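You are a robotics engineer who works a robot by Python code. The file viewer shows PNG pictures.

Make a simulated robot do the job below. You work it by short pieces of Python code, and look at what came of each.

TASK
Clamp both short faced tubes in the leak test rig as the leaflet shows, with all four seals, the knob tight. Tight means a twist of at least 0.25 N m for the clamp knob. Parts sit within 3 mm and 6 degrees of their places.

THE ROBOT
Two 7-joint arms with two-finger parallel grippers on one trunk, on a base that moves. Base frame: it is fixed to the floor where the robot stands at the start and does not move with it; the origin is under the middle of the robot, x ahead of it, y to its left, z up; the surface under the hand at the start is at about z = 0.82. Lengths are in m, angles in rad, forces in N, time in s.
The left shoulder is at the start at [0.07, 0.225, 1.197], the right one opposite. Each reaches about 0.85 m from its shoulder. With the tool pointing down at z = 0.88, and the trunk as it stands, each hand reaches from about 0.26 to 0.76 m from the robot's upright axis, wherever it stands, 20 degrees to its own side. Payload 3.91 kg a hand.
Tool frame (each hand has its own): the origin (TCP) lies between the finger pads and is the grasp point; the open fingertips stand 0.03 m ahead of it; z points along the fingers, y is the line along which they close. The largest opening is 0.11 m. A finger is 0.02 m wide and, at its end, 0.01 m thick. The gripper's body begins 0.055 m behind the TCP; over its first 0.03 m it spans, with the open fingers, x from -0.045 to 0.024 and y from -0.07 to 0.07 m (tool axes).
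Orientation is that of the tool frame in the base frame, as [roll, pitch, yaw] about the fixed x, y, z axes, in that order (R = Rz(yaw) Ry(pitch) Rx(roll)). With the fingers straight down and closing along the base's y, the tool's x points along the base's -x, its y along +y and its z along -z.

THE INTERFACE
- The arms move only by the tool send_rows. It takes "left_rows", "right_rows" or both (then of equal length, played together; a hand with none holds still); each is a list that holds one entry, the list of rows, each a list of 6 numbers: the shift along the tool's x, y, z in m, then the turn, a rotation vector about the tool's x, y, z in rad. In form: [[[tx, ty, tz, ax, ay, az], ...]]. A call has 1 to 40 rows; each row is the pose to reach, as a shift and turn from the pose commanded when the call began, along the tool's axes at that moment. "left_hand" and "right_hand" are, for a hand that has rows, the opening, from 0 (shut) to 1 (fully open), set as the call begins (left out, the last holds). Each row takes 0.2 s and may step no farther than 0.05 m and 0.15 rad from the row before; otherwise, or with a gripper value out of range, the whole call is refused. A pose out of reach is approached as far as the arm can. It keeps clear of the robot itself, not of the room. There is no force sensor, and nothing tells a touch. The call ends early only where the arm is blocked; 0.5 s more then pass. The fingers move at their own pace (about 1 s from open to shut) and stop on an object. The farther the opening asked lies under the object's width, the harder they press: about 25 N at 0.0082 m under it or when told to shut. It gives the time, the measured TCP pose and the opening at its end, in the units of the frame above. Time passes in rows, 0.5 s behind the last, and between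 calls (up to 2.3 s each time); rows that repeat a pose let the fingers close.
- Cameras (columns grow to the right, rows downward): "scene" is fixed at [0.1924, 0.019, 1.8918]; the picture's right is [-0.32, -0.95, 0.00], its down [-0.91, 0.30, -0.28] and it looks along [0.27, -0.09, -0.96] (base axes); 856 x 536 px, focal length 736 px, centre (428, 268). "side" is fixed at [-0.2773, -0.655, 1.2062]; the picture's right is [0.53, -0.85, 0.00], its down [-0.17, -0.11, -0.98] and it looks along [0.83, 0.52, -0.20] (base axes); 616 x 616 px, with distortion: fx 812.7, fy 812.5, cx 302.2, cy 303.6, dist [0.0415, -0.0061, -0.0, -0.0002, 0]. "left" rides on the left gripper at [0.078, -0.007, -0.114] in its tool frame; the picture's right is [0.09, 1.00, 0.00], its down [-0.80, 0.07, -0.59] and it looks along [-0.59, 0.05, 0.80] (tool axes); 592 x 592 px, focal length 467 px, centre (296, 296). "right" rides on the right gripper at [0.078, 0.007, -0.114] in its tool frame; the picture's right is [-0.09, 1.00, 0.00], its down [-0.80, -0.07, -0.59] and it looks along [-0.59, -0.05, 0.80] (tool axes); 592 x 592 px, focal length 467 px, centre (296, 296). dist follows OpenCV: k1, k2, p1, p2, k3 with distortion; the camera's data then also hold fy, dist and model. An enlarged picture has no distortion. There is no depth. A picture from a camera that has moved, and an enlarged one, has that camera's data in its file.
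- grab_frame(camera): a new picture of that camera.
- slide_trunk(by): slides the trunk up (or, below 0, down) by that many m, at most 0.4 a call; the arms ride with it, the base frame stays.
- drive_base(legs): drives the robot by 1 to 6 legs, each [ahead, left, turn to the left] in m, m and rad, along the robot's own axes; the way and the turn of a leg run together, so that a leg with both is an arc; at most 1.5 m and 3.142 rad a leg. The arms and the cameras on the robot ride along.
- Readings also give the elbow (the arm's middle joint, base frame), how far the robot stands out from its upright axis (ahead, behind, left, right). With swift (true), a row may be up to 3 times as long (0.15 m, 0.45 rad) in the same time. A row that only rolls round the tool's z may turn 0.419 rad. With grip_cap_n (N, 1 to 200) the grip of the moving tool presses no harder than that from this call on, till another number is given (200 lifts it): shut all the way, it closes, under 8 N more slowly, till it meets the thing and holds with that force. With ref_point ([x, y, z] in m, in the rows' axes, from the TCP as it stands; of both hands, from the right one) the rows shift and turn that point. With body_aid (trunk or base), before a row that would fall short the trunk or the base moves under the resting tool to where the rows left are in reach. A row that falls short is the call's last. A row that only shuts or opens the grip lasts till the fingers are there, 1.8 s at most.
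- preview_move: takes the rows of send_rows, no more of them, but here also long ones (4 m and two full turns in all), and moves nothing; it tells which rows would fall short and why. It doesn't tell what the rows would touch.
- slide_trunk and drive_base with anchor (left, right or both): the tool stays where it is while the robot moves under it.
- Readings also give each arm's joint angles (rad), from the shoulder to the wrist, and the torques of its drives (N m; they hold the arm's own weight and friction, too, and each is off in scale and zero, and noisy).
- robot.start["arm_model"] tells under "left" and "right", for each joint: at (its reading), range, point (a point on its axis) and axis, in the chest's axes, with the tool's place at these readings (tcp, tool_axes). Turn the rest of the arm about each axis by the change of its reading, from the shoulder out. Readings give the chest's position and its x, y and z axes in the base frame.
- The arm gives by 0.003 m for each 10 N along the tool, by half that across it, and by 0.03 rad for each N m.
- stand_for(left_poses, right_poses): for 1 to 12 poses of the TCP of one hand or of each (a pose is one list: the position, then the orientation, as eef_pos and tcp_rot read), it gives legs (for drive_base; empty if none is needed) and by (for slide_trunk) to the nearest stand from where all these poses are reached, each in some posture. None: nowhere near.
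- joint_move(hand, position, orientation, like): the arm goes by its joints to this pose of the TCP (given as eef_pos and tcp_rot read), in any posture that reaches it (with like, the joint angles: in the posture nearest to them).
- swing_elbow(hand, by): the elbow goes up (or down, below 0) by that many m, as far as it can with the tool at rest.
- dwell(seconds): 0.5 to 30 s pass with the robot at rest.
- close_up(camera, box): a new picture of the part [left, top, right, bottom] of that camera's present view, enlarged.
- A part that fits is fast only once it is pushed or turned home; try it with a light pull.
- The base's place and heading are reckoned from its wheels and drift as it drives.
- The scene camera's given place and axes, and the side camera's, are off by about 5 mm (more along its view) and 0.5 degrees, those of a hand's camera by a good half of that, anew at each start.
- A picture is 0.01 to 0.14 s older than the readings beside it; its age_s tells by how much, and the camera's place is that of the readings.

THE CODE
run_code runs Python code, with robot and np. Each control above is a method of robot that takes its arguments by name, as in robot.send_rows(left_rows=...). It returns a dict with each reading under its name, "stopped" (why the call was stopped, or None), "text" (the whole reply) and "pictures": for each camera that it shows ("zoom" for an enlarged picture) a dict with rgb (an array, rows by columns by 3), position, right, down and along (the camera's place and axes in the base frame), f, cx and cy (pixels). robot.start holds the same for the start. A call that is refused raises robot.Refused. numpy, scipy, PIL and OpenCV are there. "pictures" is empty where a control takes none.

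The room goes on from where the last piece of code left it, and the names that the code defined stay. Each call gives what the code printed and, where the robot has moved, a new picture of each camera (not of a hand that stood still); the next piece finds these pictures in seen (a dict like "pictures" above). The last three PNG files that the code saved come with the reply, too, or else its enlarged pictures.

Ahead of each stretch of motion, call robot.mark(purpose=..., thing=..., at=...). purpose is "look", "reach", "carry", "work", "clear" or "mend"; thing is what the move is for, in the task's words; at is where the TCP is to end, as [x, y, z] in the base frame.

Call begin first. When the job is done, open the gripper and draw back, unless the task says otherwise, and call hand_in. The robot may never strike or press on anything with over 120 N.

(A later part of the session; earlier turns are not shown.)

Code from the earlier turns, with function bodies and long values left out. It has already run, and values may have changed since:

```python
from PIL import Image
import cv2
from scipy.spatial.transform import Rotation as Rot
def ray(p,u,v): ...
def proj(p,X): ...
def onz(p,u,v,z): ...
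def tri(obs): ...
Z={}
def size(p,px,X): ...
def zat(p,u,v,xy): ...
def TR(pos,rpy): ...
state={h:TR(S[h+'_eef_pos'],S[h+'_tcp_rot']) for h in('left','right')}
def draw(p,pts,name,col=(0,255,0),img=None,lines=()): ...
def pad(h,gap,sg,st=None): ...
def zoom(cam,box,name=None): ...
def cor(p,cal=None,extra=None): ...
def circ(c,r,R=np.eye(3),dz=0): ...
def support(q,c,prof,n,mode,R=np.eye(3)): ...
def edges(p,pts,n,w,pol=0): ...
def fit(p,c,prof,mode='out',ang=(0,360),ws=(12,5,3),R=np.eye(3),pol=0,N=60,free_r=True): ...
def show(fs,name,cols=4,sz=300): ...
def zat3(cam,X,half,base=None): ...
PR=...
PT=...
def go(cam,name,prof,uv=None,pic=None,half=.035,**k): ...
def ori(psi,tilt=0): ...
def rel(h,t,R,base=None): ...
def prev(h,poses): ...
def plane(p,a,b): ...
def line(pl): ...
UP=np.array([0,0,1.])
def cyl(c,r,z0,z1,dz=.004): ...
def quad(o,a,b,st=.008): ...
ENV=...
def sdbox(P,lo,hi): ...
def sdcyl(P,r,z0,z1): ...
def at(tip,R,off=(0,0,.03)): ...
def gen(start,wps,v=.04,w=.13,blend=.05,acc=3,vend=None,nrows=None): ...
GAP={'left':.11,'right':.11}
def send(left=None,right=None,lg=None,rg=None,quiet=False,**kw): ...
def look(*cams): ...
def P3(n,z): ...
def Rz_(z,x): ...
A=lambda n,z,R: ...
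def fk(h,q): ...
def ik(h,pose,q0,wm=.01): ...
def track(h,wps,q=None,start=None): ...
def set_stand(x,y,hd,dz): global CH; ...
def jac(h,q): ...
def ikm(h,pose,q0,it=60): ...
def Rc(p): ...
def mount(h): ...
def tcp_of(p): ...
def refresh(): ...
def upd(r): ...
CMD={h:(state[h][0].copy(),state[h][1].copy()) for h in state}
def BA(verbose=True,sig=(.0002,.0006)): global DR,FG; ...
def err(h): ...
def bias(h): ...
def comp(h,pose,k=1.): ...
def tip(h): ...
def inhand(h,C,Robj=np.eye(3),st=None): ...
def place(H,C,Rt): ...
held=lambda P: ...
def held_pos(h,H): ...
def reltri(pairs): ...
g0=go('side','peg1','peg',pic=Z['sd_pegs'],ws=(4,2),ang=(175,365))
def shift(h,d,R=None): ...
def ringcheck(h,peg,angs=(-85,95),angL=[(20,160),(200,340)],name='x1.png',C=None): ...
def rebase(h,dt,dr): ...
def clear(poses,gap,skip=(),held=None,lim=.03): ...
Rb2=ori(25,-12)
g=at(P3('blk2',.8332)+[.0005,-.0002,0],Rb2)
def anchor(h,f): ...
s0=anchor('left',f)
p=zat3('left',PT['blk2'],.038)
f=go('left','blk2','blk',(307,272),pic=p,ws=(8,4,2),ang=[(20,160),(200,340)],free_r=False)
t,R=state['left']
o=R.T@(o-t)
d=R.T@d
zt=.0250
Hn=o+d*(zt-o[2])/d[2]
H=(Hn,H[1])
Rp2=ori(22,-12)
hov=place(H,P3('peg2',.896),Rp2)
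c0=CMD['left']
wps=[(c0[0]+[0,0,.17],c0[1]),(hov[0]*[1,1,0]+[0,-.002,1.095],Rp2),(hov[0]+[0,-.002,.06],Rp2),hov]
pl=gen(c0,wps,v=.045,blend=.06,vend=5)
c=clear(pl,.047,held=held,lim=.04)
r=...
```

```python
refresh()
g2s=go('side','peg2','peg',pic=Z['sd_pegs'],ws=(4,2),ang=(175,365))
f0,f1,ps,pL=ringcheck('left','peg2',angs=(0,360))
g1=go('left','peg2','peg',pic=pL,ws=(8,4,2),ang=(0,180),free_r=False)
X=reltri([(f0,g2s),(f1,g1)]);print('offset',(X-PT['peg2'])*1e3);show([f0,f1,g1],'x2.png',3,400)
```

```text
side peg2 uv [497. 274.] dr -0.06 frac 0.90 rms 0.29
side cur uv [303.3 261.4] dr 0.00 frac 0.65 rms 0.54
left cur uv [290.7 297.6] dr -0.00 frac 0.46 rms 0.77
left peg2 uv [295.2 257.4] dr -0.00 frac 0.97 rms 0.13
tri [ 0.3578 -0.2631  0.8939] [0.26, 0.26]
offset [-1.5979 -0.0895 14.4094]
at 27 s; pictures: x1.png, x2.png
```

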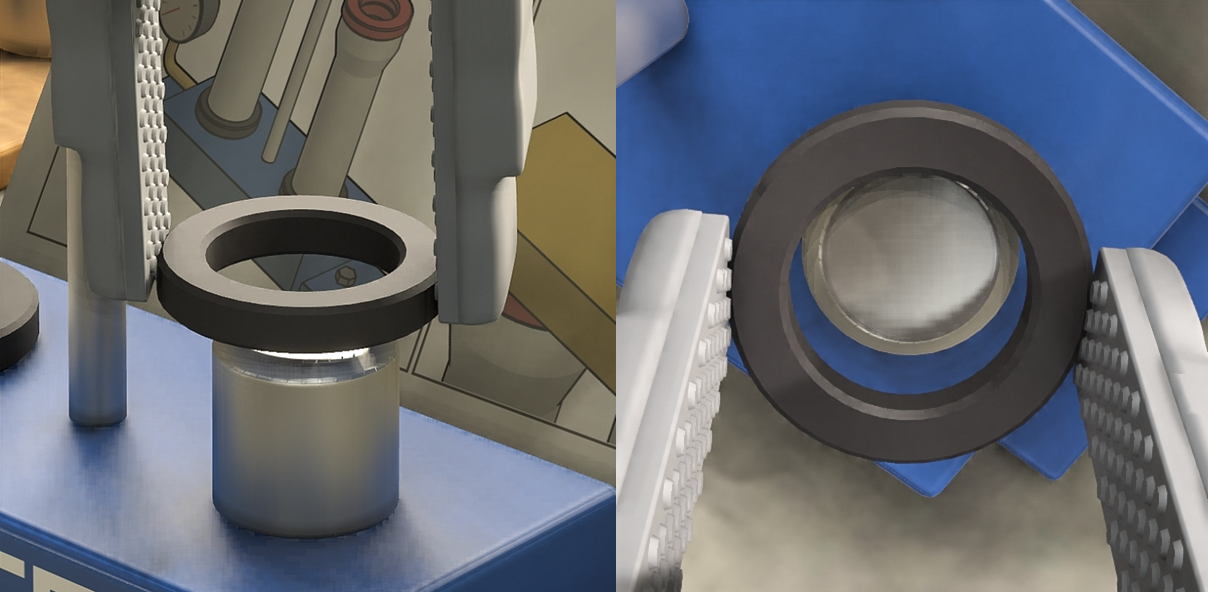

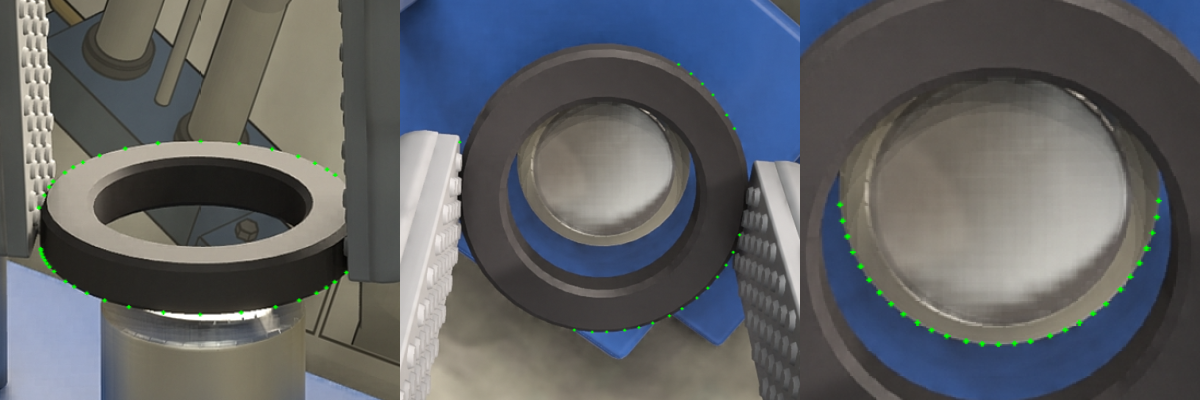

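```python
PT['cur']=X
f0=go('side','cur','blk',pic=ps,ws=(8,4,2),ang=[(25,335)]);f1=go('left','cur','blk',(297,285),pic=pL,ws=(10,4,2),ang=[(25,160),(195,340)])
X=reltri([(f0,g2s),(f1,g1)]);print('offset',(X-PT['peg2'])*1e3);show([f0,f1,g1],'x2.png',3,400)
```

```text
side cur uv [303.2 261.3] dr -0.01 frac 0.78 rms 0.58
left cur uv [293.9 298.7] dr -0.12 frac 1.00 rms 0.30
tri [ 0.3578 -0.2633  0.894 ] [0.05, 0.05]
offset [-1.6293 -0.3393 14.4892]
at 27 s; pictures: x2.png
```

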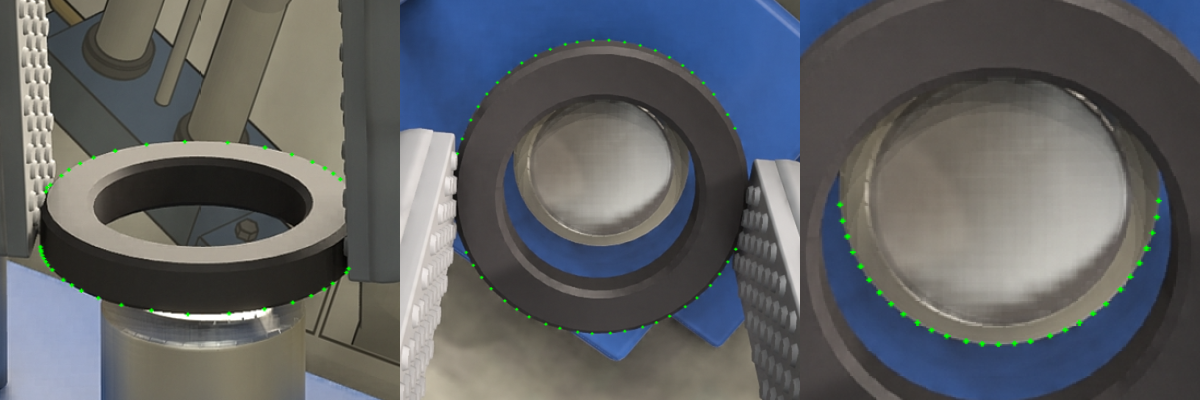

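```python
d=np.array([.0016,.0003,0])
pl=[shift('left',d*k+[0,0,-z]) for k,z in((.7,.002),(1,.005),(1,.009),(1,.015),(1,.023),(1,.030),(1,.034),(1,.0357))]
robot.mark(purpose='carry',thing='second black seal',at=pl[-1][0].round(3).tolist())
r=send(left=pl)
f0,f1,ps,pL=ringcheck('left','peg2',angs=(25,155),C=P3('peg2',.8582))
print((f0['C']-PT['cur'])*1e3)
```

```text
left rows 8 pos [ 0.3539 -0.2661  0.8843] err mm [ 1.1 -0.5  0.3] rot mrad [1.1 0.1 5. ] gap 0.0463 
  q [1.932, -0.311, -2.058, 1.58, -1.134, 0.202, 0.862] tau [13.77, 3.58, 5.68, -3.45, -0.3, -0.16, 0.0] elbow [0.3405, -0.0367, 1.2902]
stopped None clock 29.1 chest [-0.0072, -0.0955, 1.1968]
side cur uv [309.  245.4] dr 0.00 frac 0.76 rms 0.52
left cur uv [299.7 293.7] dr 0.00 frac 0.43 rms 0.85
[0.318  0.0305 1.4398]
at 29 s; pictures: scene, left, side, x1.png
```

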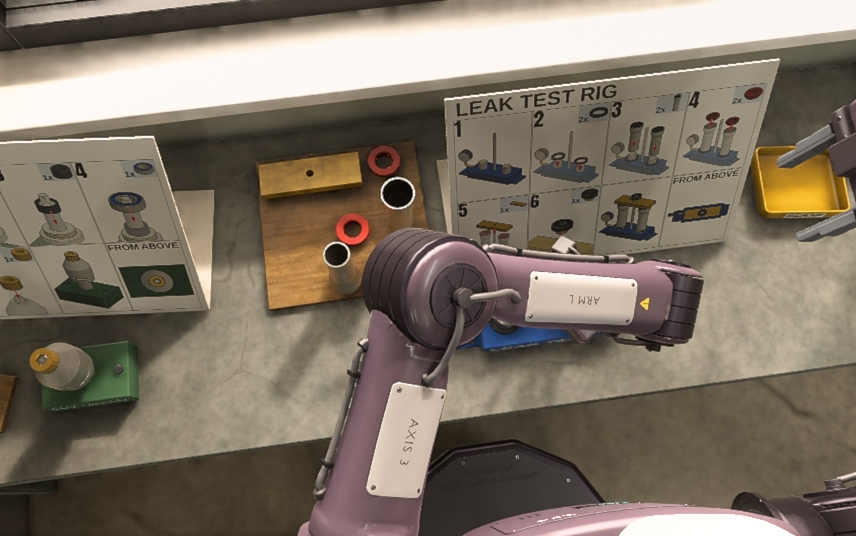

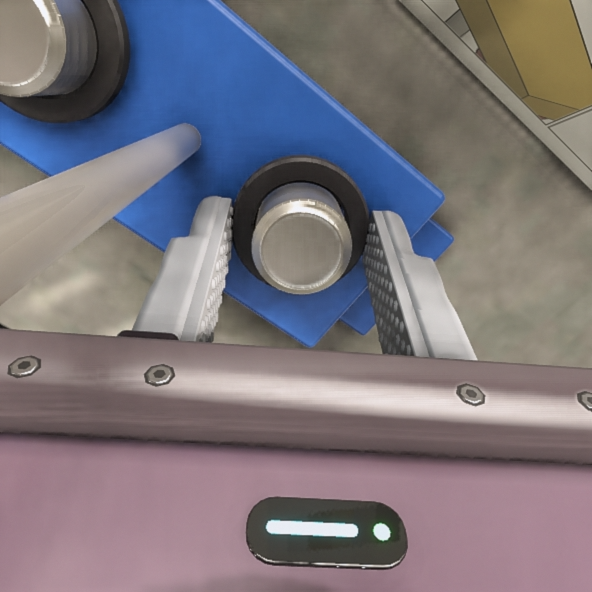

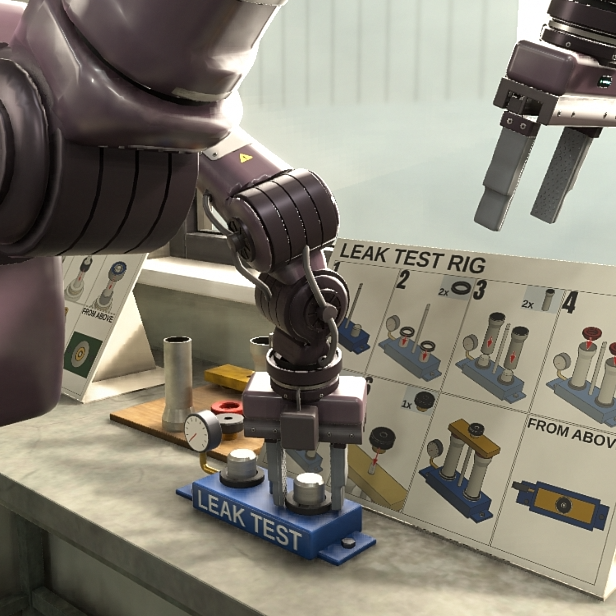

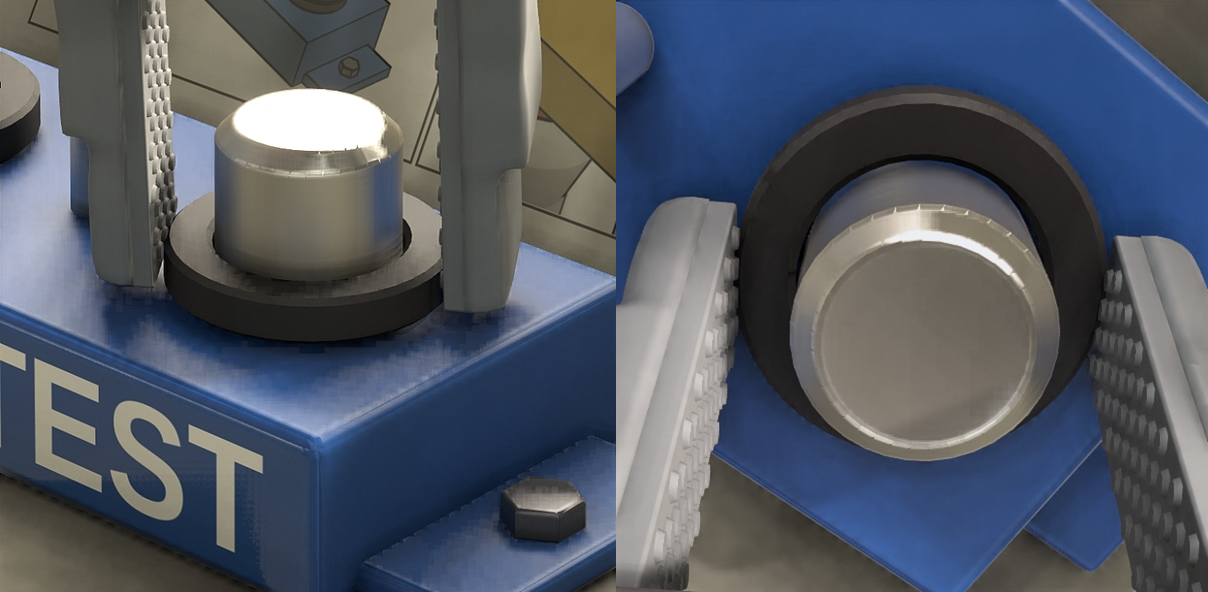

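```python
robot.mark(purpose='clear',thing='second black seal',at=(CMD['left'][0]+[0,0,.19]).round(3).tolist())
r=send(left=[shift('left',[0,0,-.0007])],lg=.056,quiet=True);print(GAP)
c0=CMD['left'];RtB=ori(80)
wps=[(c0[0]+[0,-.003,.10],c0[1]),(c0[0]+[0,-.003,.215],c0[1]),A('tubeB',1.065,RtB),A('tubeB',.965,RtB)]
pl=gen(c0,wps,v=.045,w=.14,blend=.05,vend=4)
c=clear(pl,.057,lim=.04);print(len(pl),c)
assert min(v[0] for v in c.values())>.007 and GAP['left']>.053
robot.mark(purpose='reach',thing='first tube (flare up)',at=A('tubeB',.928,RtB)[0].round(3).tolist())
r=send(left=pl)
f=go('left','tubeB','tBi',ws=(14,6,3,2),pol=1);print(((f['C']-PT['tubeB'])*1e3).round(2));show([f],'x1.png',1,500)
look('side');p=zat3('side',P3('rod',.87),.08);Image.fromarray(p['rgb']).save('x2.png')
```

```text
{'left': 0.0563, 'right': 0.0747}
17 {'rod': (0.0093, 'cam'), 'tubeB': (0.0159, 'tip'), 'leafR': (0.0276, 'box')}
left rows 17 pos [ 0.5667 -0.0732  0.9925] err mm [-1.6 -1.1 -2.5] rot mrad [-2.3  4.1 -0.9] gap 0.0563 
  q [2.094, 0.279, -2.239, 1.391, -1.155, 0.583, 1.068] tau [18.29, 0.95, 5.77, -4.67, 0.13, -0.03, -0.09] elbow [0.3634, 0.1374, 1.3331]
stopped None clock 33.7 chest [-0.0068, -0.0946, 1.1966]
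left tubeB uv [293.9 288.8] dr -0.22 frac 1.00 rms 0.24
[-0.14  0.76 -0.55]
at 34 s; pictures: scene, left, side, x1.png, x2.png
```

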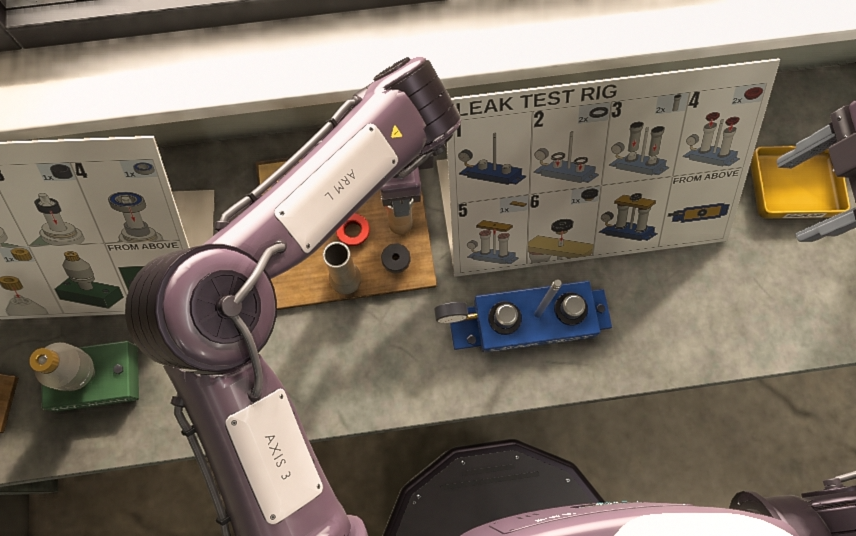

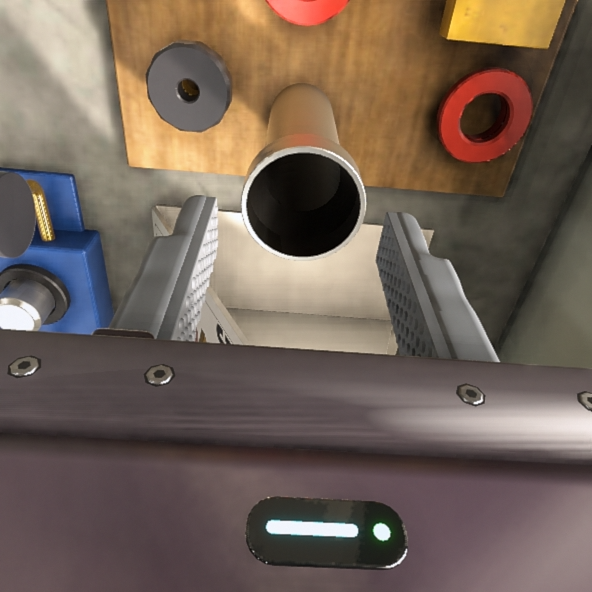

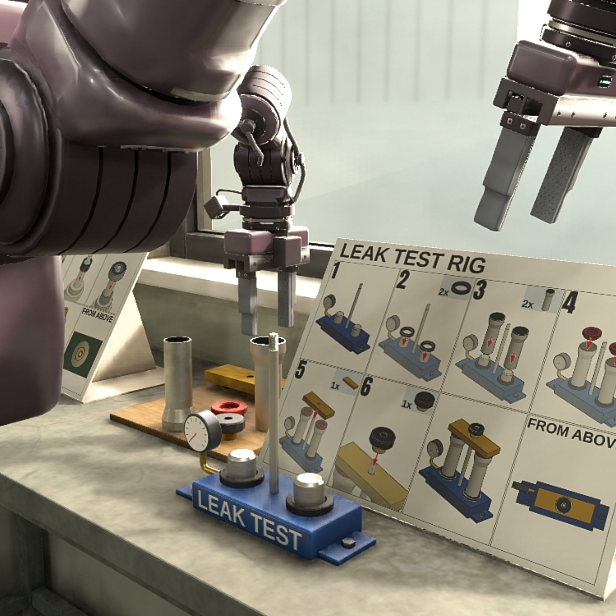

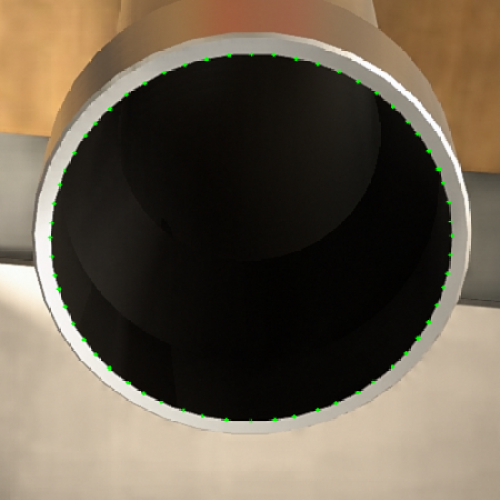

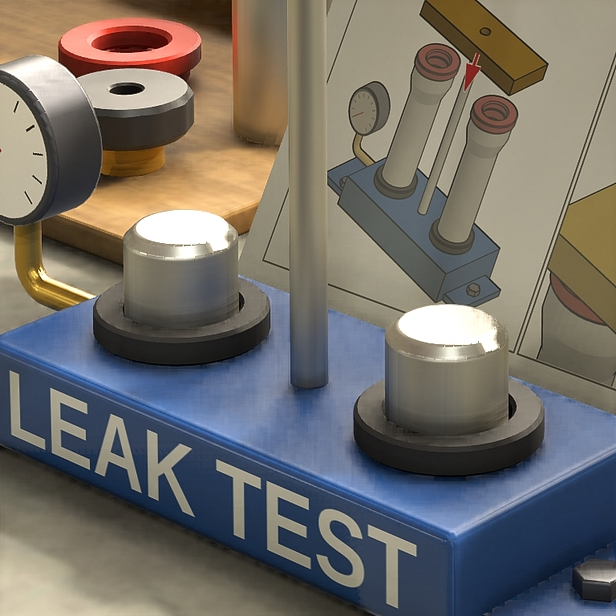

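```python
s0=anchor('left',f);b=s0[0]-CMD['left'][0];print(b*1e3)
g=at(P3('tubeB',.926)-b*[1,.6,0],RtB)
r=send(left=gen(CMD['left'],[g],v=.02,acc=2),lg=.062)
f=go('left','tubeB','tBi',ws=(14,6,3,2),pol=1);s0=anchor('left',f);print('actual-cmd',(s0[0]-CMD['left'][0])*1e3)
H=inhand('left',PT['tubeB'],st=s0);print(H[0])
assert abs(H[0][1])<.002 and abs(H[0][0])<.004 and f['frac']>.6
r=send(left=[CMD['left']],lg=0)
f=go('left','tubeB','tBi',ws=(14,6,3,2),pol=1);show([f],'x1.png',1,500)
```

```text
[-1.4854 -1.8174 -1.9367]
left rows 3 pos [ 0.5701 -0.0718  0.9545] err mm [ 0.2 -0.8 -1.5] rot mrad [-1.2  5.8 -1.4] gap 0.0623 
  q [2.002, 0.288, -2.224, 1.37, -1.136, 0.506, 1.061] tau [19.23, 0.55, 5.77, -4.63, 0.09, 0.07, -0.07] elbow [0.3755, 0.1373, 1.3052]
stopped None clock 34.7 chest [-0.007, -0.0946, 1.1963]
left tubeB uv [303.1 289.2] dr -0.12 frac 1.00 rms 0.29
actual-cmd [-0.5717 -1.306  -1.0438]
[ 0.0001 -0.0009  0.0052]
left rows 1 pos [ 0.5694 -0.071   0.9562] err mm [-0.4  0.1  0.2] rot mrad [ 2.2 -2.7 -2. ] gap 0.0468 
  q [2.002, 0.29, -2.222, 1.377, -1.134, 0.496, 1.065] tau [17.42, -0.44, 4.86, -4.29, -0.14, 0.19, -0.12] elbow [0.3755, 0.1363, 1.3075]
stopped None clock 36.0 chest [-0.007, -0.0947, 1.1963]
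left tubeB uv [306.6 294.9] dr 0.12 frac 1.00 rms 0.81
at 36 s; pictures: scene, left, side, x1.png
```

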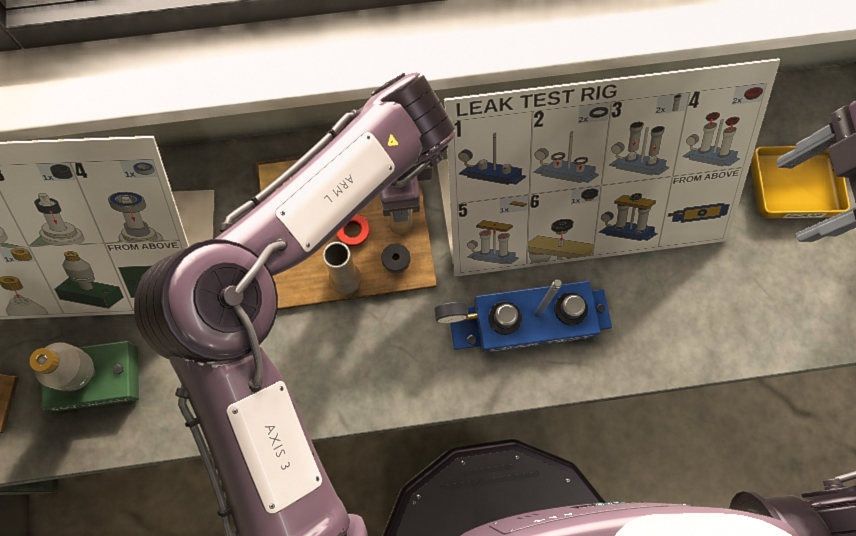

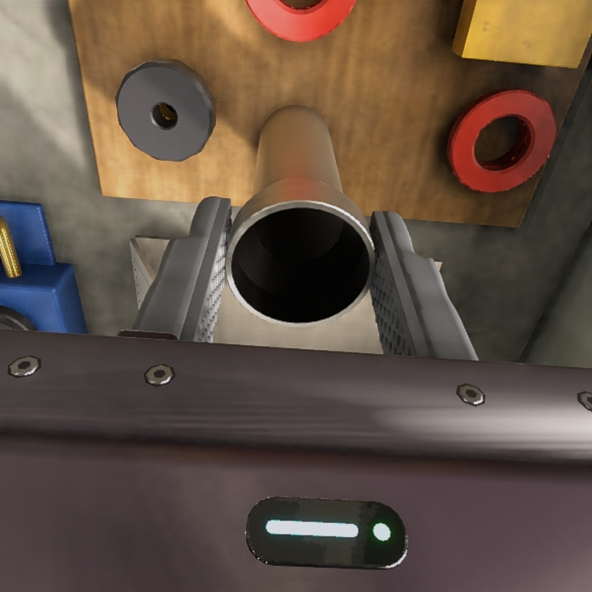

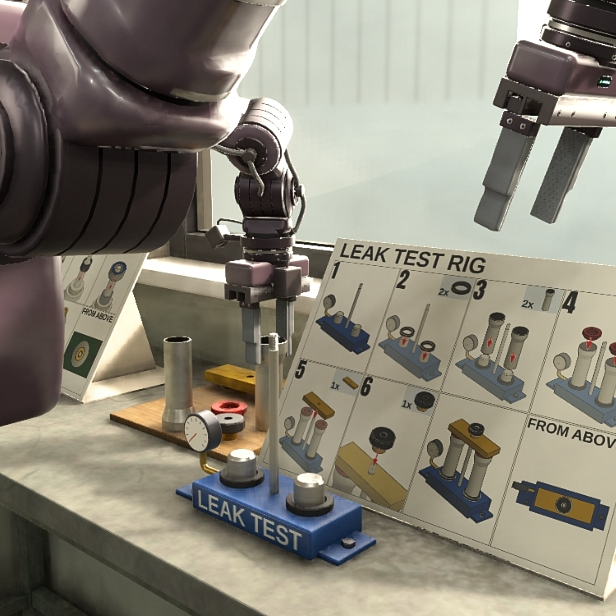

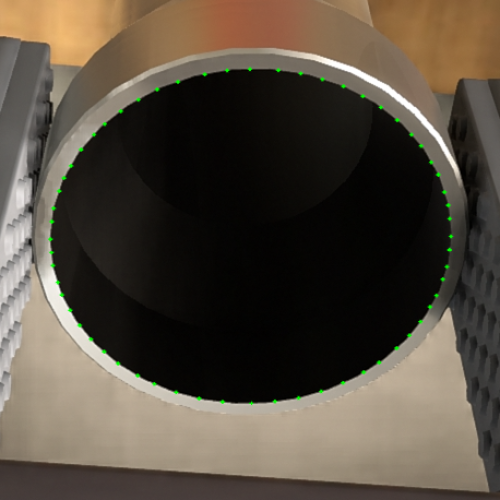

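```python
H=(np.array([0,0,.0055]),H[1])
heldT=lambda P:np.minimum(sdcyl(P,.018,.0,.126),sdcyl(P,.0234,.005,.035))
hov=place(H,P3('peg1',.8885+.12),RtB);c0=CMD['left']
wps=[(c0[0]+[0,.004,.105],c0[1]),(np.array([.46,-.088,1.062]),RtB),(hov[0]+[0,0,.045],RtB),hov]
pl=gen(c0,wps,v=.04,blend=.05,vend=4)
ENV.pop('tubeB')
c=clear(pl,.047,held=heldT,lim=.04);print(len(pl),c)
assert min(v[0] for v in c.values())>.012
robot.mark(purpose='carry',thing='first tube',at=(hov[0]-[0,0,.03]).round(3).tolist())
r=send(left=pl)
look('side','scene');PT['cur']=P3('peg1',.8885)
ps=zat3('side',PT['cur'],.035,);pL=zat3('left',PT['cur'],.038);pR=zat3('right',PT['cur'],.04)
Image.fromarray(np.hstack([ps['rgb'][12:604],pL['rgb'],pR['rgb']])).save('x1.png')
```

```text
12 {'rod': (0.0195, 'held'), 'gauge': (0.0284, 'held'), 'leafR': (0.0256, 'box')}
left rows 12 pos [ 0.3758 -0.1684  1.0121] err mm [-0.7  0.2 -1.9] rot mrad [ 4.1 -0.1 -1.8] gap 0.0468 
  q [2.169, 0.202, -1.916, 1.902, -1.175, 0.482, 1.696] tau [14.15, 3.29, 6.62, -4.65, 0.0, 0.01, -0.06] elbow [0.3517, 0.1132, 1.3576]
stopped None clock 38.7 chest [-0.0065, -0.0957, 1.1964]
at 39 s; pictures: scene, left, side, x1.png
```

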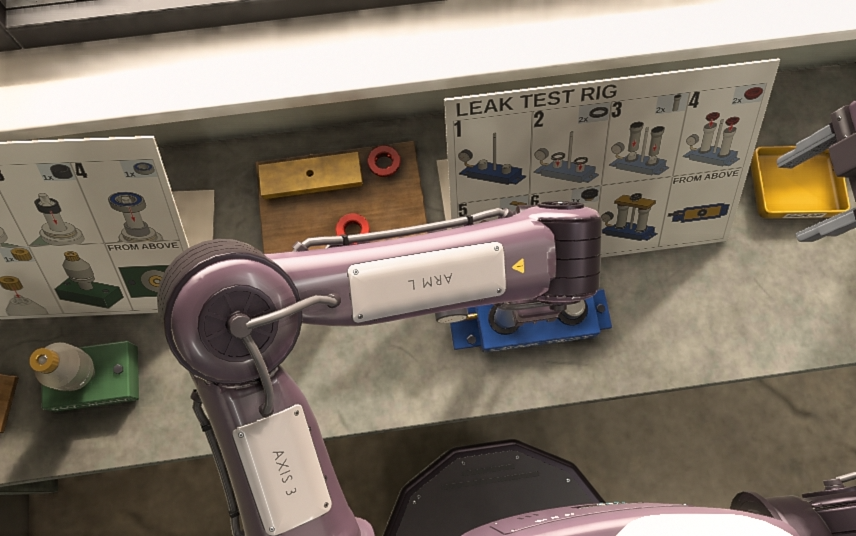

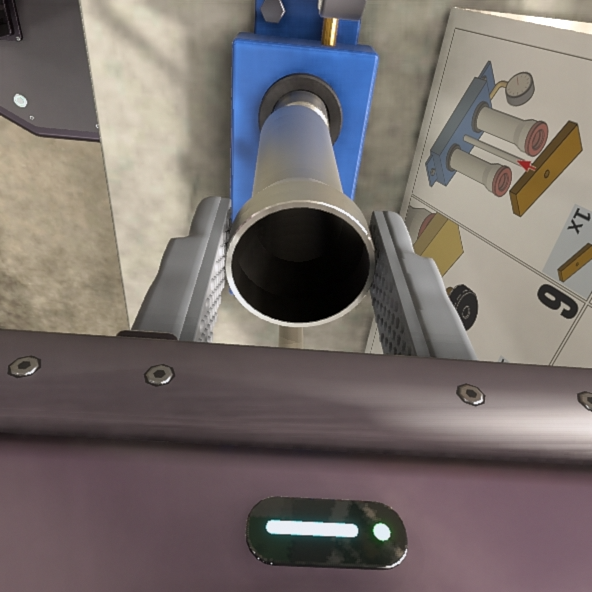

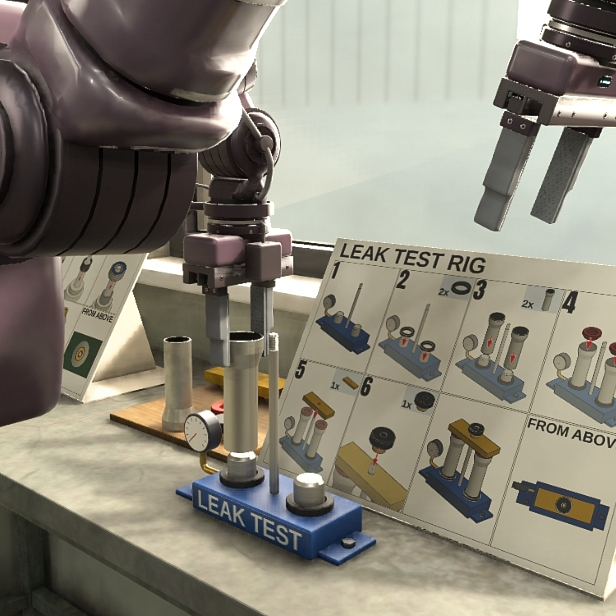

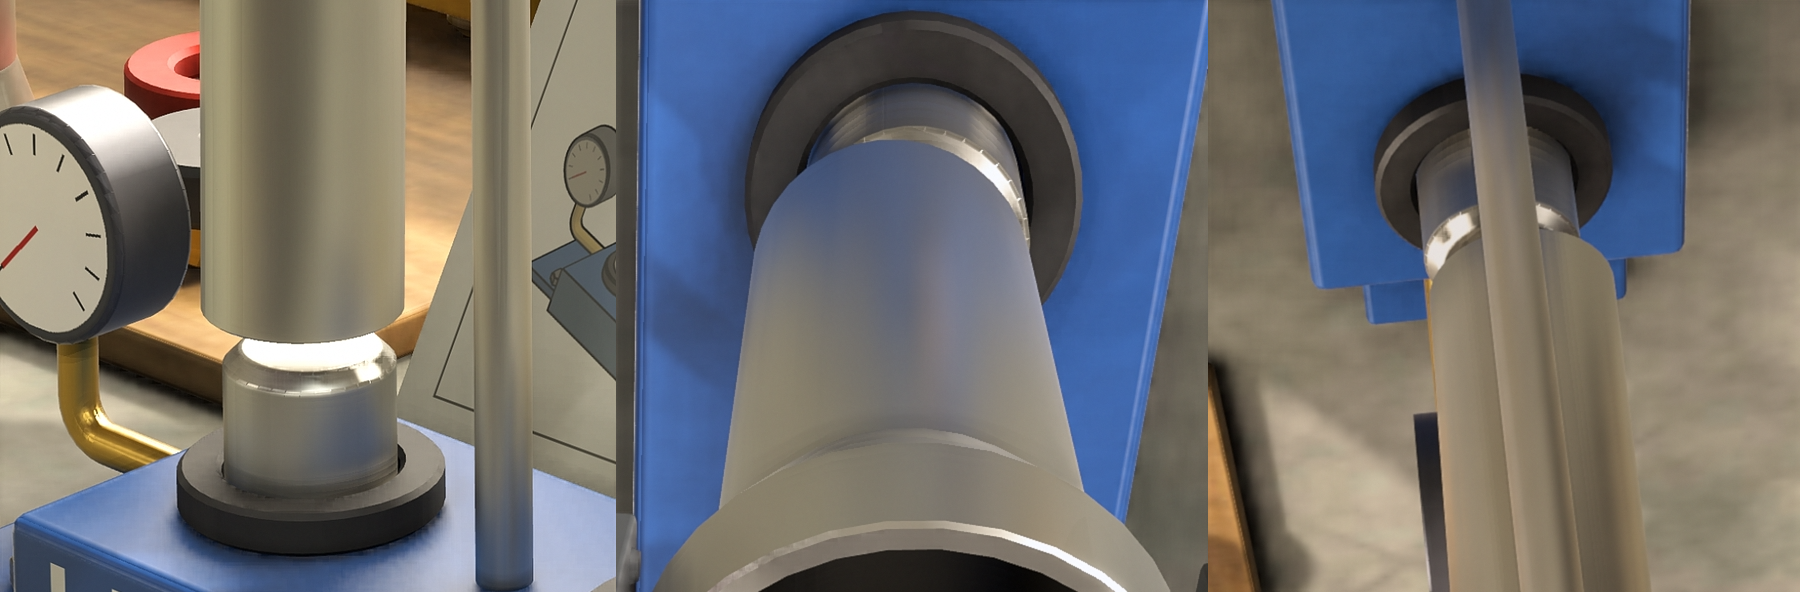

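```python
PR['tN']=[(.018,0)]
f0=go('side','cur','tN',(302.5,313),pic=ps,ws=(8,4,2),ang=(5,175))
f1=go('left','cur','tN',(277,268),pic=pL,ws=(14,6,3,2),ang=(200,345),free_r=False)
PT['seal1']=P3('peg1',.8582)
g1=go('left','seal1','blk',pic=pL,ws=(14,6,3,2),ang=(170,375));gs=go('side','seal1','blk',pic=ps,ws=(8,4,2),ang=(-20,200))
PT['seal1']=reltri([(gs,g0),(g1,None)]);print('seal offset',(PT['seal1']-P3('peg1',.8582))*1e3)
PT['seal1']=P3('peg1',.8582)
Xb=reltri([(f0,g0),(f1,g1)]);print('bottom offset',(Xb-PT['peg1'])*1e3)
PT['top']=Xb+[0,0,.12]
t0=go('side','top','tBi',ws=(14,6,3,2),pol=1,ang=(-85,120));t1=go('left','top','tBi',ws=(20,8,3,2),pol=1)
Xt=reltri([(t0,g0),(t1,g1)]);print('top offset',(Xt-PT['peg1'])*1e3)
show([f0,f1,g1,gs,t0,t1],'x2.png',3,400)
```

```text
side cur uv [303.8 318.2] dr -0.20 frac 1.00 rms 0.38
left cur uv [282.9 275.7] dr 0.00 frac 0.75 rms 0.81
left seal1 uv [294.4 210.6] dr -0.55 frac 0.71 rms 0.56
side seal1 uv [311.  473.2] dr -0.13 frac 0.94 rms 0.35
tri [ 0.3768 -0.1677  0.8572] [0.68, 0.68]
seal offset [ 0.2385  0.9751 -0.9865]
tri [ 0.3751 -0.1685  0.8873] [0.15, 0.15]
bottom offset [-1.4336  0.2291  7.7357]
side top uv [323.4 307.7] dr -1.43 frac 0.91 rms 0.23
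left top uv [305.  296.1] dr -0.18 frac 0.93 rms 0.80
tri [ 0.3764 -0.1709  1.0069] [0.23, 0.23]
top offset [ -0.1624  -2.2171 127.415 ]
at 39 s; pictures: x2.png
```

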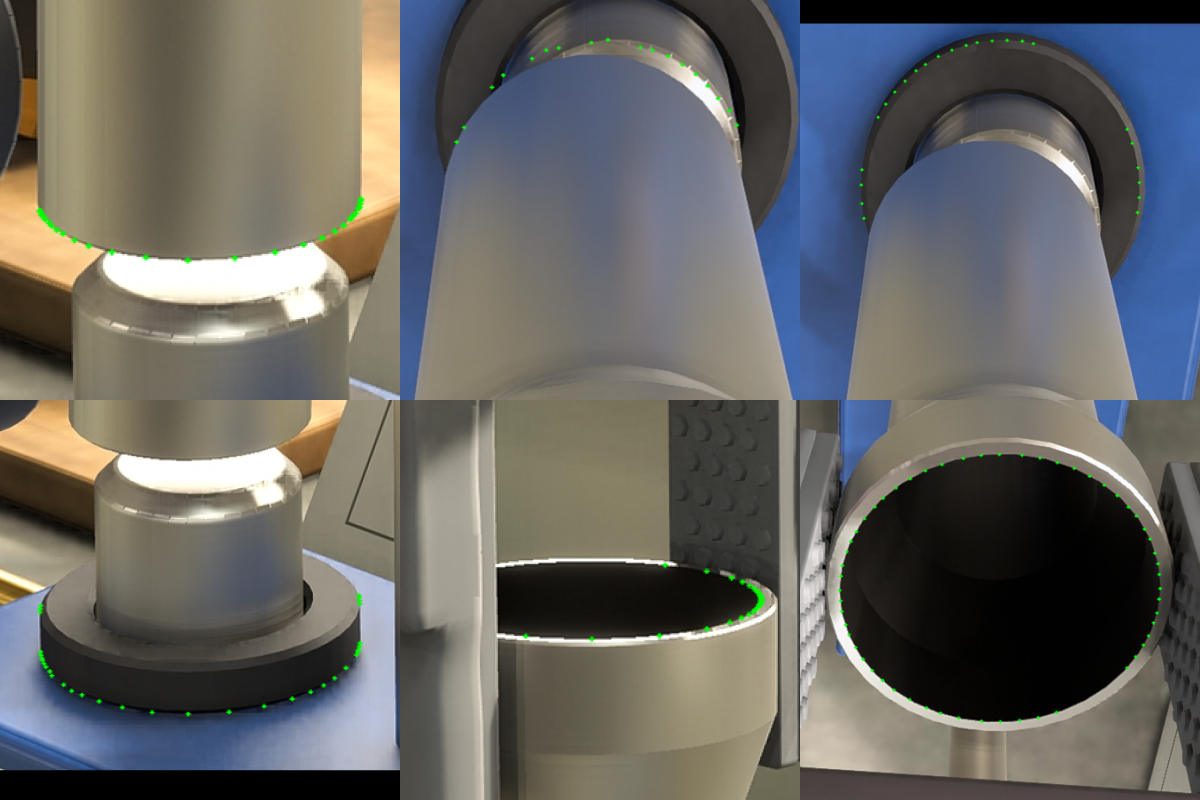

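```python
def sides(p,C,ax,r,ss,ws=(14,5,2.5),img=None):
    "lateral offset (m) of a cylinder's axis at stations ss from C along ax; returns direction, offsets, radius errors"
    q=cor(p);ax=np.array(ax,float);out=[]
    for s in ss:
        X=np.array(C)+s*ax;v=X-q['position'];vp=v-ax*(v@ax);D=np.linalg.norm(vp);vp/=D;u=np.cross(vp,ax)
        off=np.zeros(2);good=True;ee=[]
        for j,sg in enumerate((1,-1)):
            for w in ws:
                T=X+sg*u*r*np.sqrt(1-(r/D)**2)-vp*r*r/D+u*off[j]
                a=proj(q,T)-.5;b=proj(q,T+ax*.002)-.5;c=proj(q,T+u*.001)-.5
                t=(b-a)/np.linalg.norm(b-a);n=np.array([-t[1],t[0]]);k=(c-a)@n/.001
                e,ok=edges(p,[a],[n],w);off[j]+=((e[0]-a)@n)/k
            good&=bool(ok[0]);ee.append(e[0])
        if img is not None:
            for e in ee: cv2.circle(img,(int(e[0]),int(e[1])),2,(0,255,0) if good else (255,0,0),-1)
        out.append((s,off.mean(),(off[0]-off[1])/2,good))
    o=np.array(out,float);print(p['cam'],'u',u.round(2),'off',(o[:,1]*1e3).round(2),'dr',(o[:,2]*1e3).round(2),'' if o[:,3].all() else o[:,3])
    return u,o
im=[x['rgb'].copy() for x in(ps,pL,pR)]
B0=P3('peg1',.8873)
sides(ps,B0,UP,.018,[.003,.015,.03,.045],img=im[0]);sides(ps,B0,UP,.0155,[-.014,-.018,-.022],ws=(6,3),img=im[0])
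sides(pL,B0+[-.002,0,0],UP,.018,[.006,.015,.03,.045,.06],img=im[1]);
sides(pR,B0+[-.002,0,0],UP,.018,[.012,.02,.03,.04,.05],img=im[2]);sides(pR,B0,UP,.0155,[-.014,-.018,-.022],ws=(8,3),img=im[2])
g1=go('left','seal1','blk',(298,200),pic=pL,ws=(8,4,2),ang=(170,375));print((g1['C']-PT['seal1'])*1e3)
f1=go('left','cur','tN',(277,285),pic=pL,ws=(6,3,2),ang=(200,345),free_r=False)
Xb=reltri([(f0,g0),(f1,g1)]);print('bottom offset',(Xb-PT['peg1'])*1e3)
for e in f1['e']: cv2.circle(im[1],(int(e[0]),int(e[1])),2,(255,255,0),-1)
for e in g1['e']: cv2.circle(im[1],(int(e[0]),int(e[1])),2,(255,255,0),-1)
Image.fromarray(np.hstack([im[0][12:604],im[1],im[2]])).save('x1.png')
```

```text
side u [ 0.59 -0.8   0.  ] off [-0.94 -0.77 -0.59 -0.35] dr [-0.02 -0.02 -0.06  0.01] 
side u [ 0.59 -0.8   0.  ] off [ 0.05 -0.11  0.13] dr [-0.07 -0.21 -0.18] 
left u [-1.    0.09  0.  ] off [ 0.63  0.44  0.16 -0.14 -0.43] dr [0.24 0.22 0.2  0.17 0.15] 
right u [ 0.99 -0.14  0.  ] off [-1.04 -0.95 -0.88 -0.64 -0.46] dr [ 0.33 -0.24 -0.04 -0.12 -0.15] [1. 1. 1. 1. 0.]
right u [ 0.99 -0.14  0.  ] off [-0.56 -0.57 -0.55] dr [0.02 0.02 0.03] 
left seal1 uv [297.4 205.4] dr -0.21 frac 0.97 rms 0.25
[0.3236 2.5994 0.4547]
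left cur uv [276. 287.] dr -0.00 frac 0.92 rms 0.35
tri [ 0.3735 -0.17    0.8882] [0.12, 0.12]
bottom offset [-3.0764 -1.3071  8.6664]
at 39 s; pictures: x1.png
```

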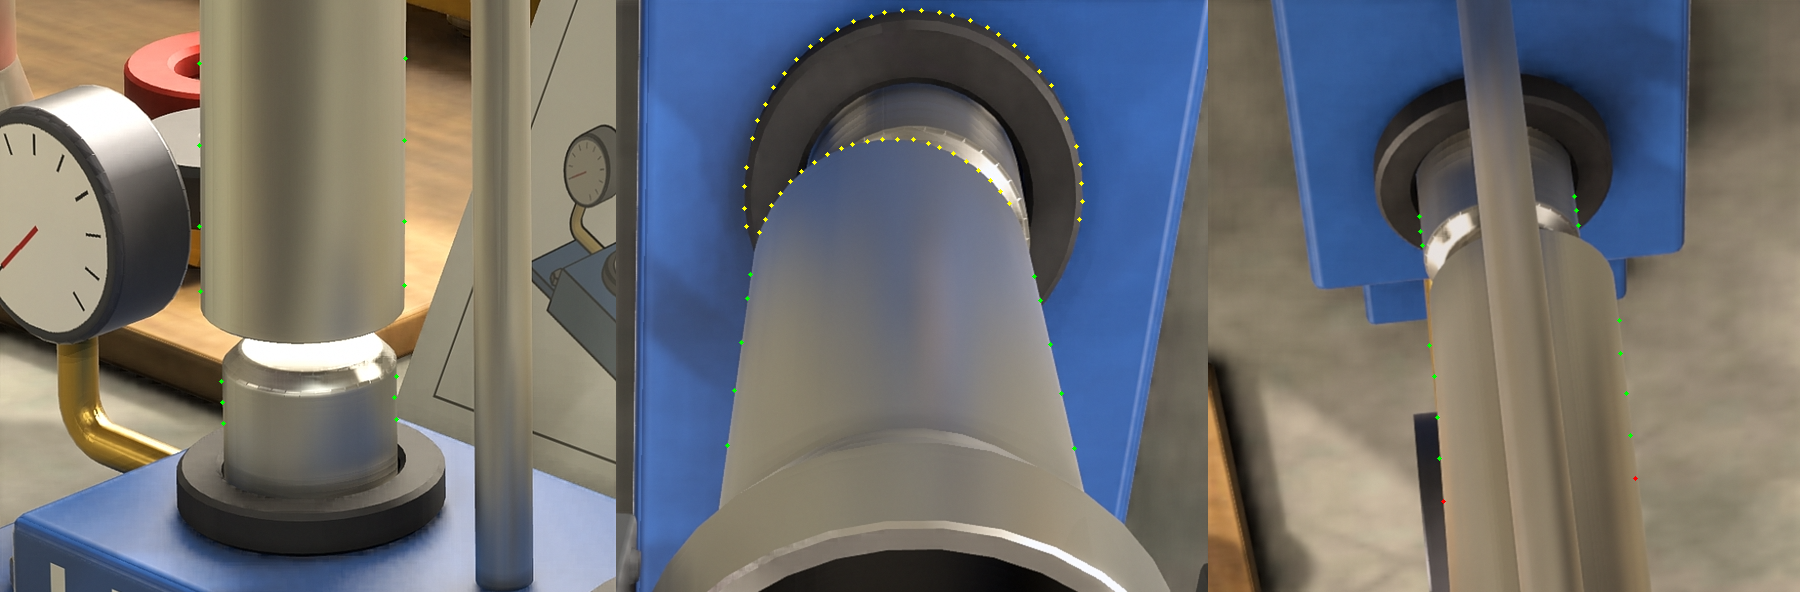

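```python
def fix(h,pivot,slope,d):
    "turn the commanded pose about pivot so that an axis with this slope stands upright, then shift"
    a=np.r_[slope,1.];a/=np.linalg.norm(a);Rr=Rot.from_rotvec(np.cross(a,UP)).as_matrix()
    t,R=CMD[h];return (np.array(pivot)+Rr@(t-pivot)+np.array(d),Rr@R)
g=fix('left',Xb,[.0175,-.0046],[.0029,.0009,-.0082])
r=send(left=gen(CMD['left'],[g],v=.006,acc=2))
def tubecheck(h,peg,obs,z=.8795,name='x1.png'):
    look('side');B0=P3(peg,z)
    ps=zat3('side',B0+[0,0,.008],.035);pL=zat3(h,B0+[0,0,.008],.038);pR=zat3(obs,B0+[0,0,.008],.04) if obs else None
    im=[x['rgb'].copy() for x in(ps,pL,pR) if x]
    o=[sides(ps,B0,UP,.018,[.004,.015,.03,.045],img=im[0]),sides(ps,P3(peg,.8795),UP,.0155,[-.008,-.012,-.016],ws=(6,3),img=im[0]),sides(pL,B0,UP,.018,[.008,.015,.03,.045,.06],img=im[1])]
    if obs: o+=[sides(pR,B0,UP,.018,[.012,.02,.03,.04],img=im[2]),sides(pR,P3(peg,.8795),UP,.0155,[-.012,-.015,-.018],ws=(8,3),img=im[2])]
    im[0]=im[0][12:604];Image.fromarray(np.hstack(im)).save(name);return ps,pL,pR,o
ps,pL,pR,o=tubecheck('left','peg1','right')
```

```text
left rows 3 pos [ 0.3775 -0.1685  1.0047] err mm [ 0.2 -1.3 -1.1] rot mrad [ 4.6  4.3 -1.2] gap 0.0468 
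  q [2.157, 0.202, -1.925, 1.911, -1.166, 0.45, 1.703] tau [14.47, 2.93, 6.54, -4.37, -0.01, 0.01, -0.05] elbow [0.352, 0.1106, 1.3584]
stopped None clock 39.6 chest [-0.0063, -0.0956, 1.1964]
side u [ 0.59 -0.8   0.  ] off [1.48 0.45 0.52 0.55] dr [ 0.98 -0.08 -0.06 -0.02] 
side u [ 0.59 -0.8   0.  ] off [ 0.05 -0.13  0.09] dr [-0.08 -0.26 -0.14] 
left u [-1.    0.07  0.  ] off [-0.57 -0.62 -0.72 -0.81 -0.91] dr [0.12 0.11 0.09 0.08 0.06] 
right u [ 0.99 -0.14  0.  ] off [-0.21 -0.22  0.08 -0.02] dr [ 0.03  0.03 -0.25 -0.1 ] 
right u [ 0.99 -0.14  0.  ] off [-0.56 -0.56 -0.53] dr [0.03 0.03 0.06]
at 40 s; pictures: scene, left, side, x1.png
```

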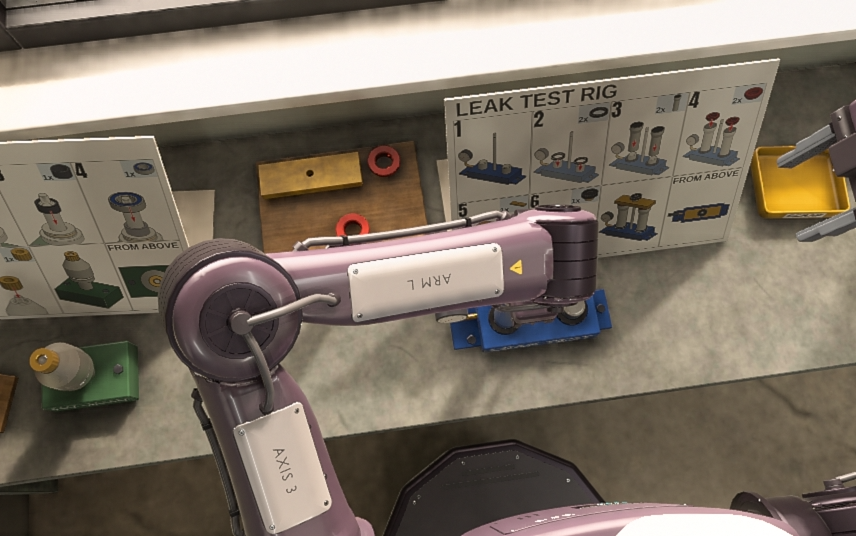

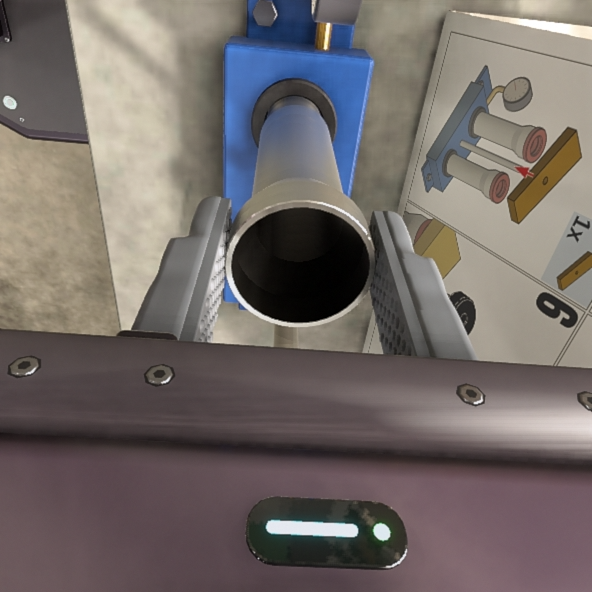

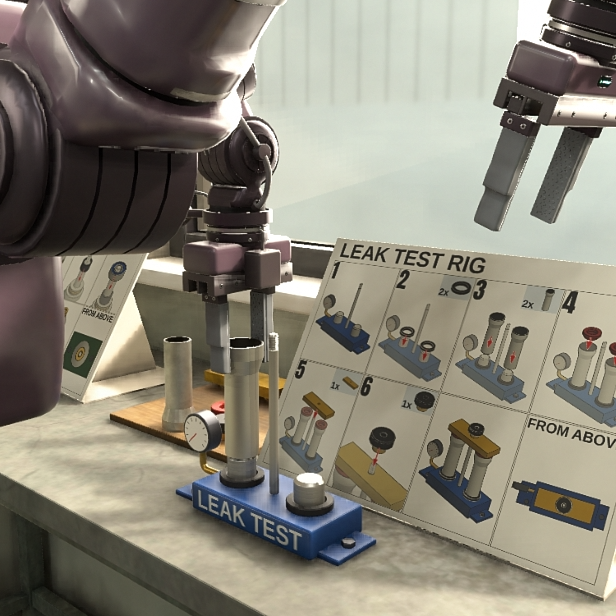

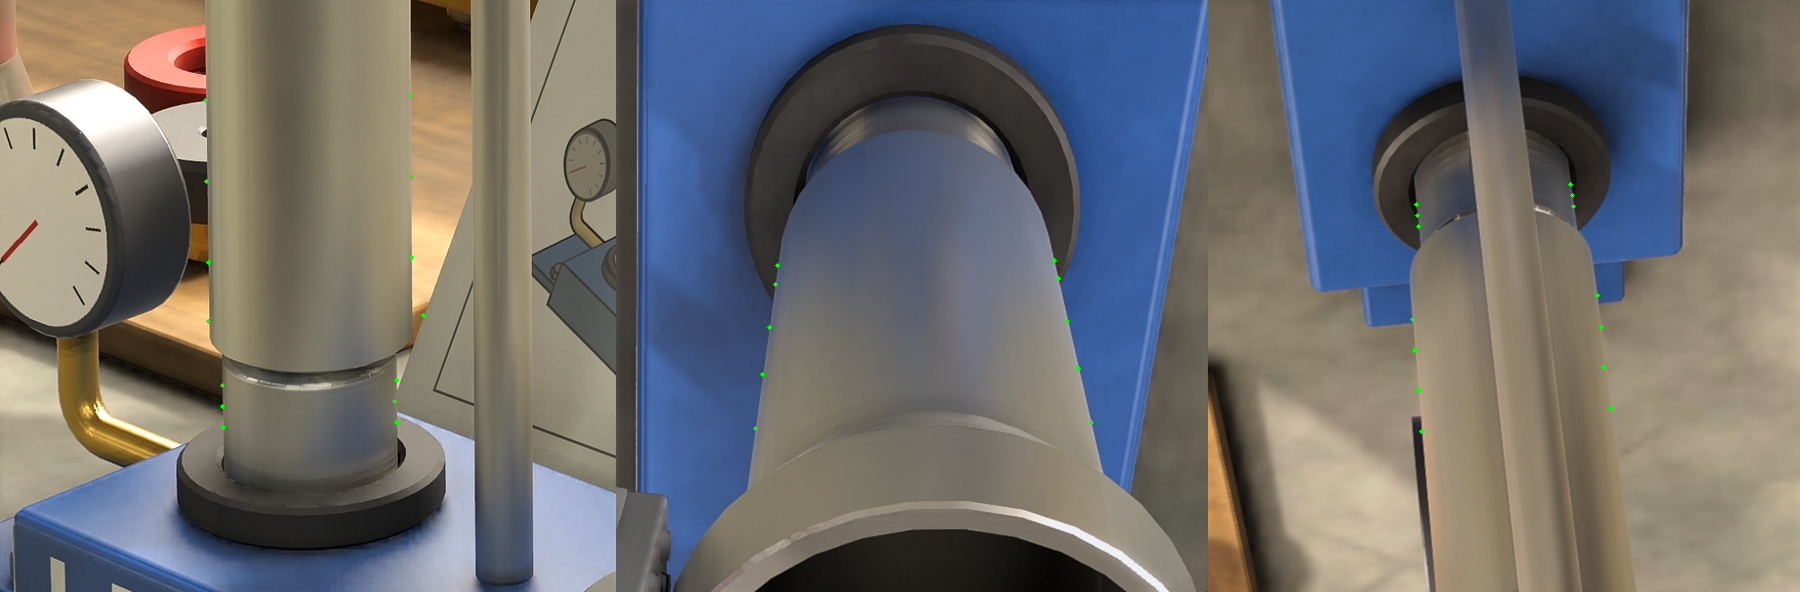

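```python
PT['cur']=P3('peg1',.8795);f0=go('side','cur','tN',pic=ps,ws=(8,4,2),ang=(5,175));zb=zat(cor(ps),*f0['uv'],PT['peg1'][:2])[2];print('bottom z',zb)
dz=zb-.8582+.0012
d=np.array([-.0002,.0003,0])
pl=[shift('left',d+[0,0,-dz*k]) for k in(.12,.3,.55,.78,.93,1)]
robot.mark(purpose='carry',thing='first tube',at=pl[-1][0].round(3).tolist())
r=send(left=pl)
look('side');ps=zat3('side',P3('peg1',.865),.035);Image.fromarray(ps['rgb']).save('x1.png')
PT['cur']=P3('peg1',.8582);f0=go('side','cur','tN',pic=ps,ws=(8,4,2),ang=(5,175));print('bottom z',zat(cor(ps),*f0['uv'],PT['peg1'][:2])[2])
```

```text
side cur uv [314.2 344.5] dr 0.40 frac 0.89 rms 0.45
bottom z 0.8809039037972795
left rows 6 pos [ 0.3774 -0.1682  0.9835] err mm [ 0.3 -1.3  1.5] rot mrad [ 4.1  3.6 -1.1] gap 0.0468 
  q [2.11, 0.195, -1.951, 1.911, -1.143, 0.396, 1.705] tau [14.21, 2.5, 5.98, -4.1, 0.04, -0.06, -0.12] elbow [0.362, 0.11, 1.3432]
stopped None clock 41.1 chest [-0.0066, -0.0955, 1.1965]
side cur uv [309.2 344.1] dr -0.10 frac 0.89 rms 0.60
bottom z 0.8585474287592423
at 41 s; pictures: scene, left, side, x1.png
```

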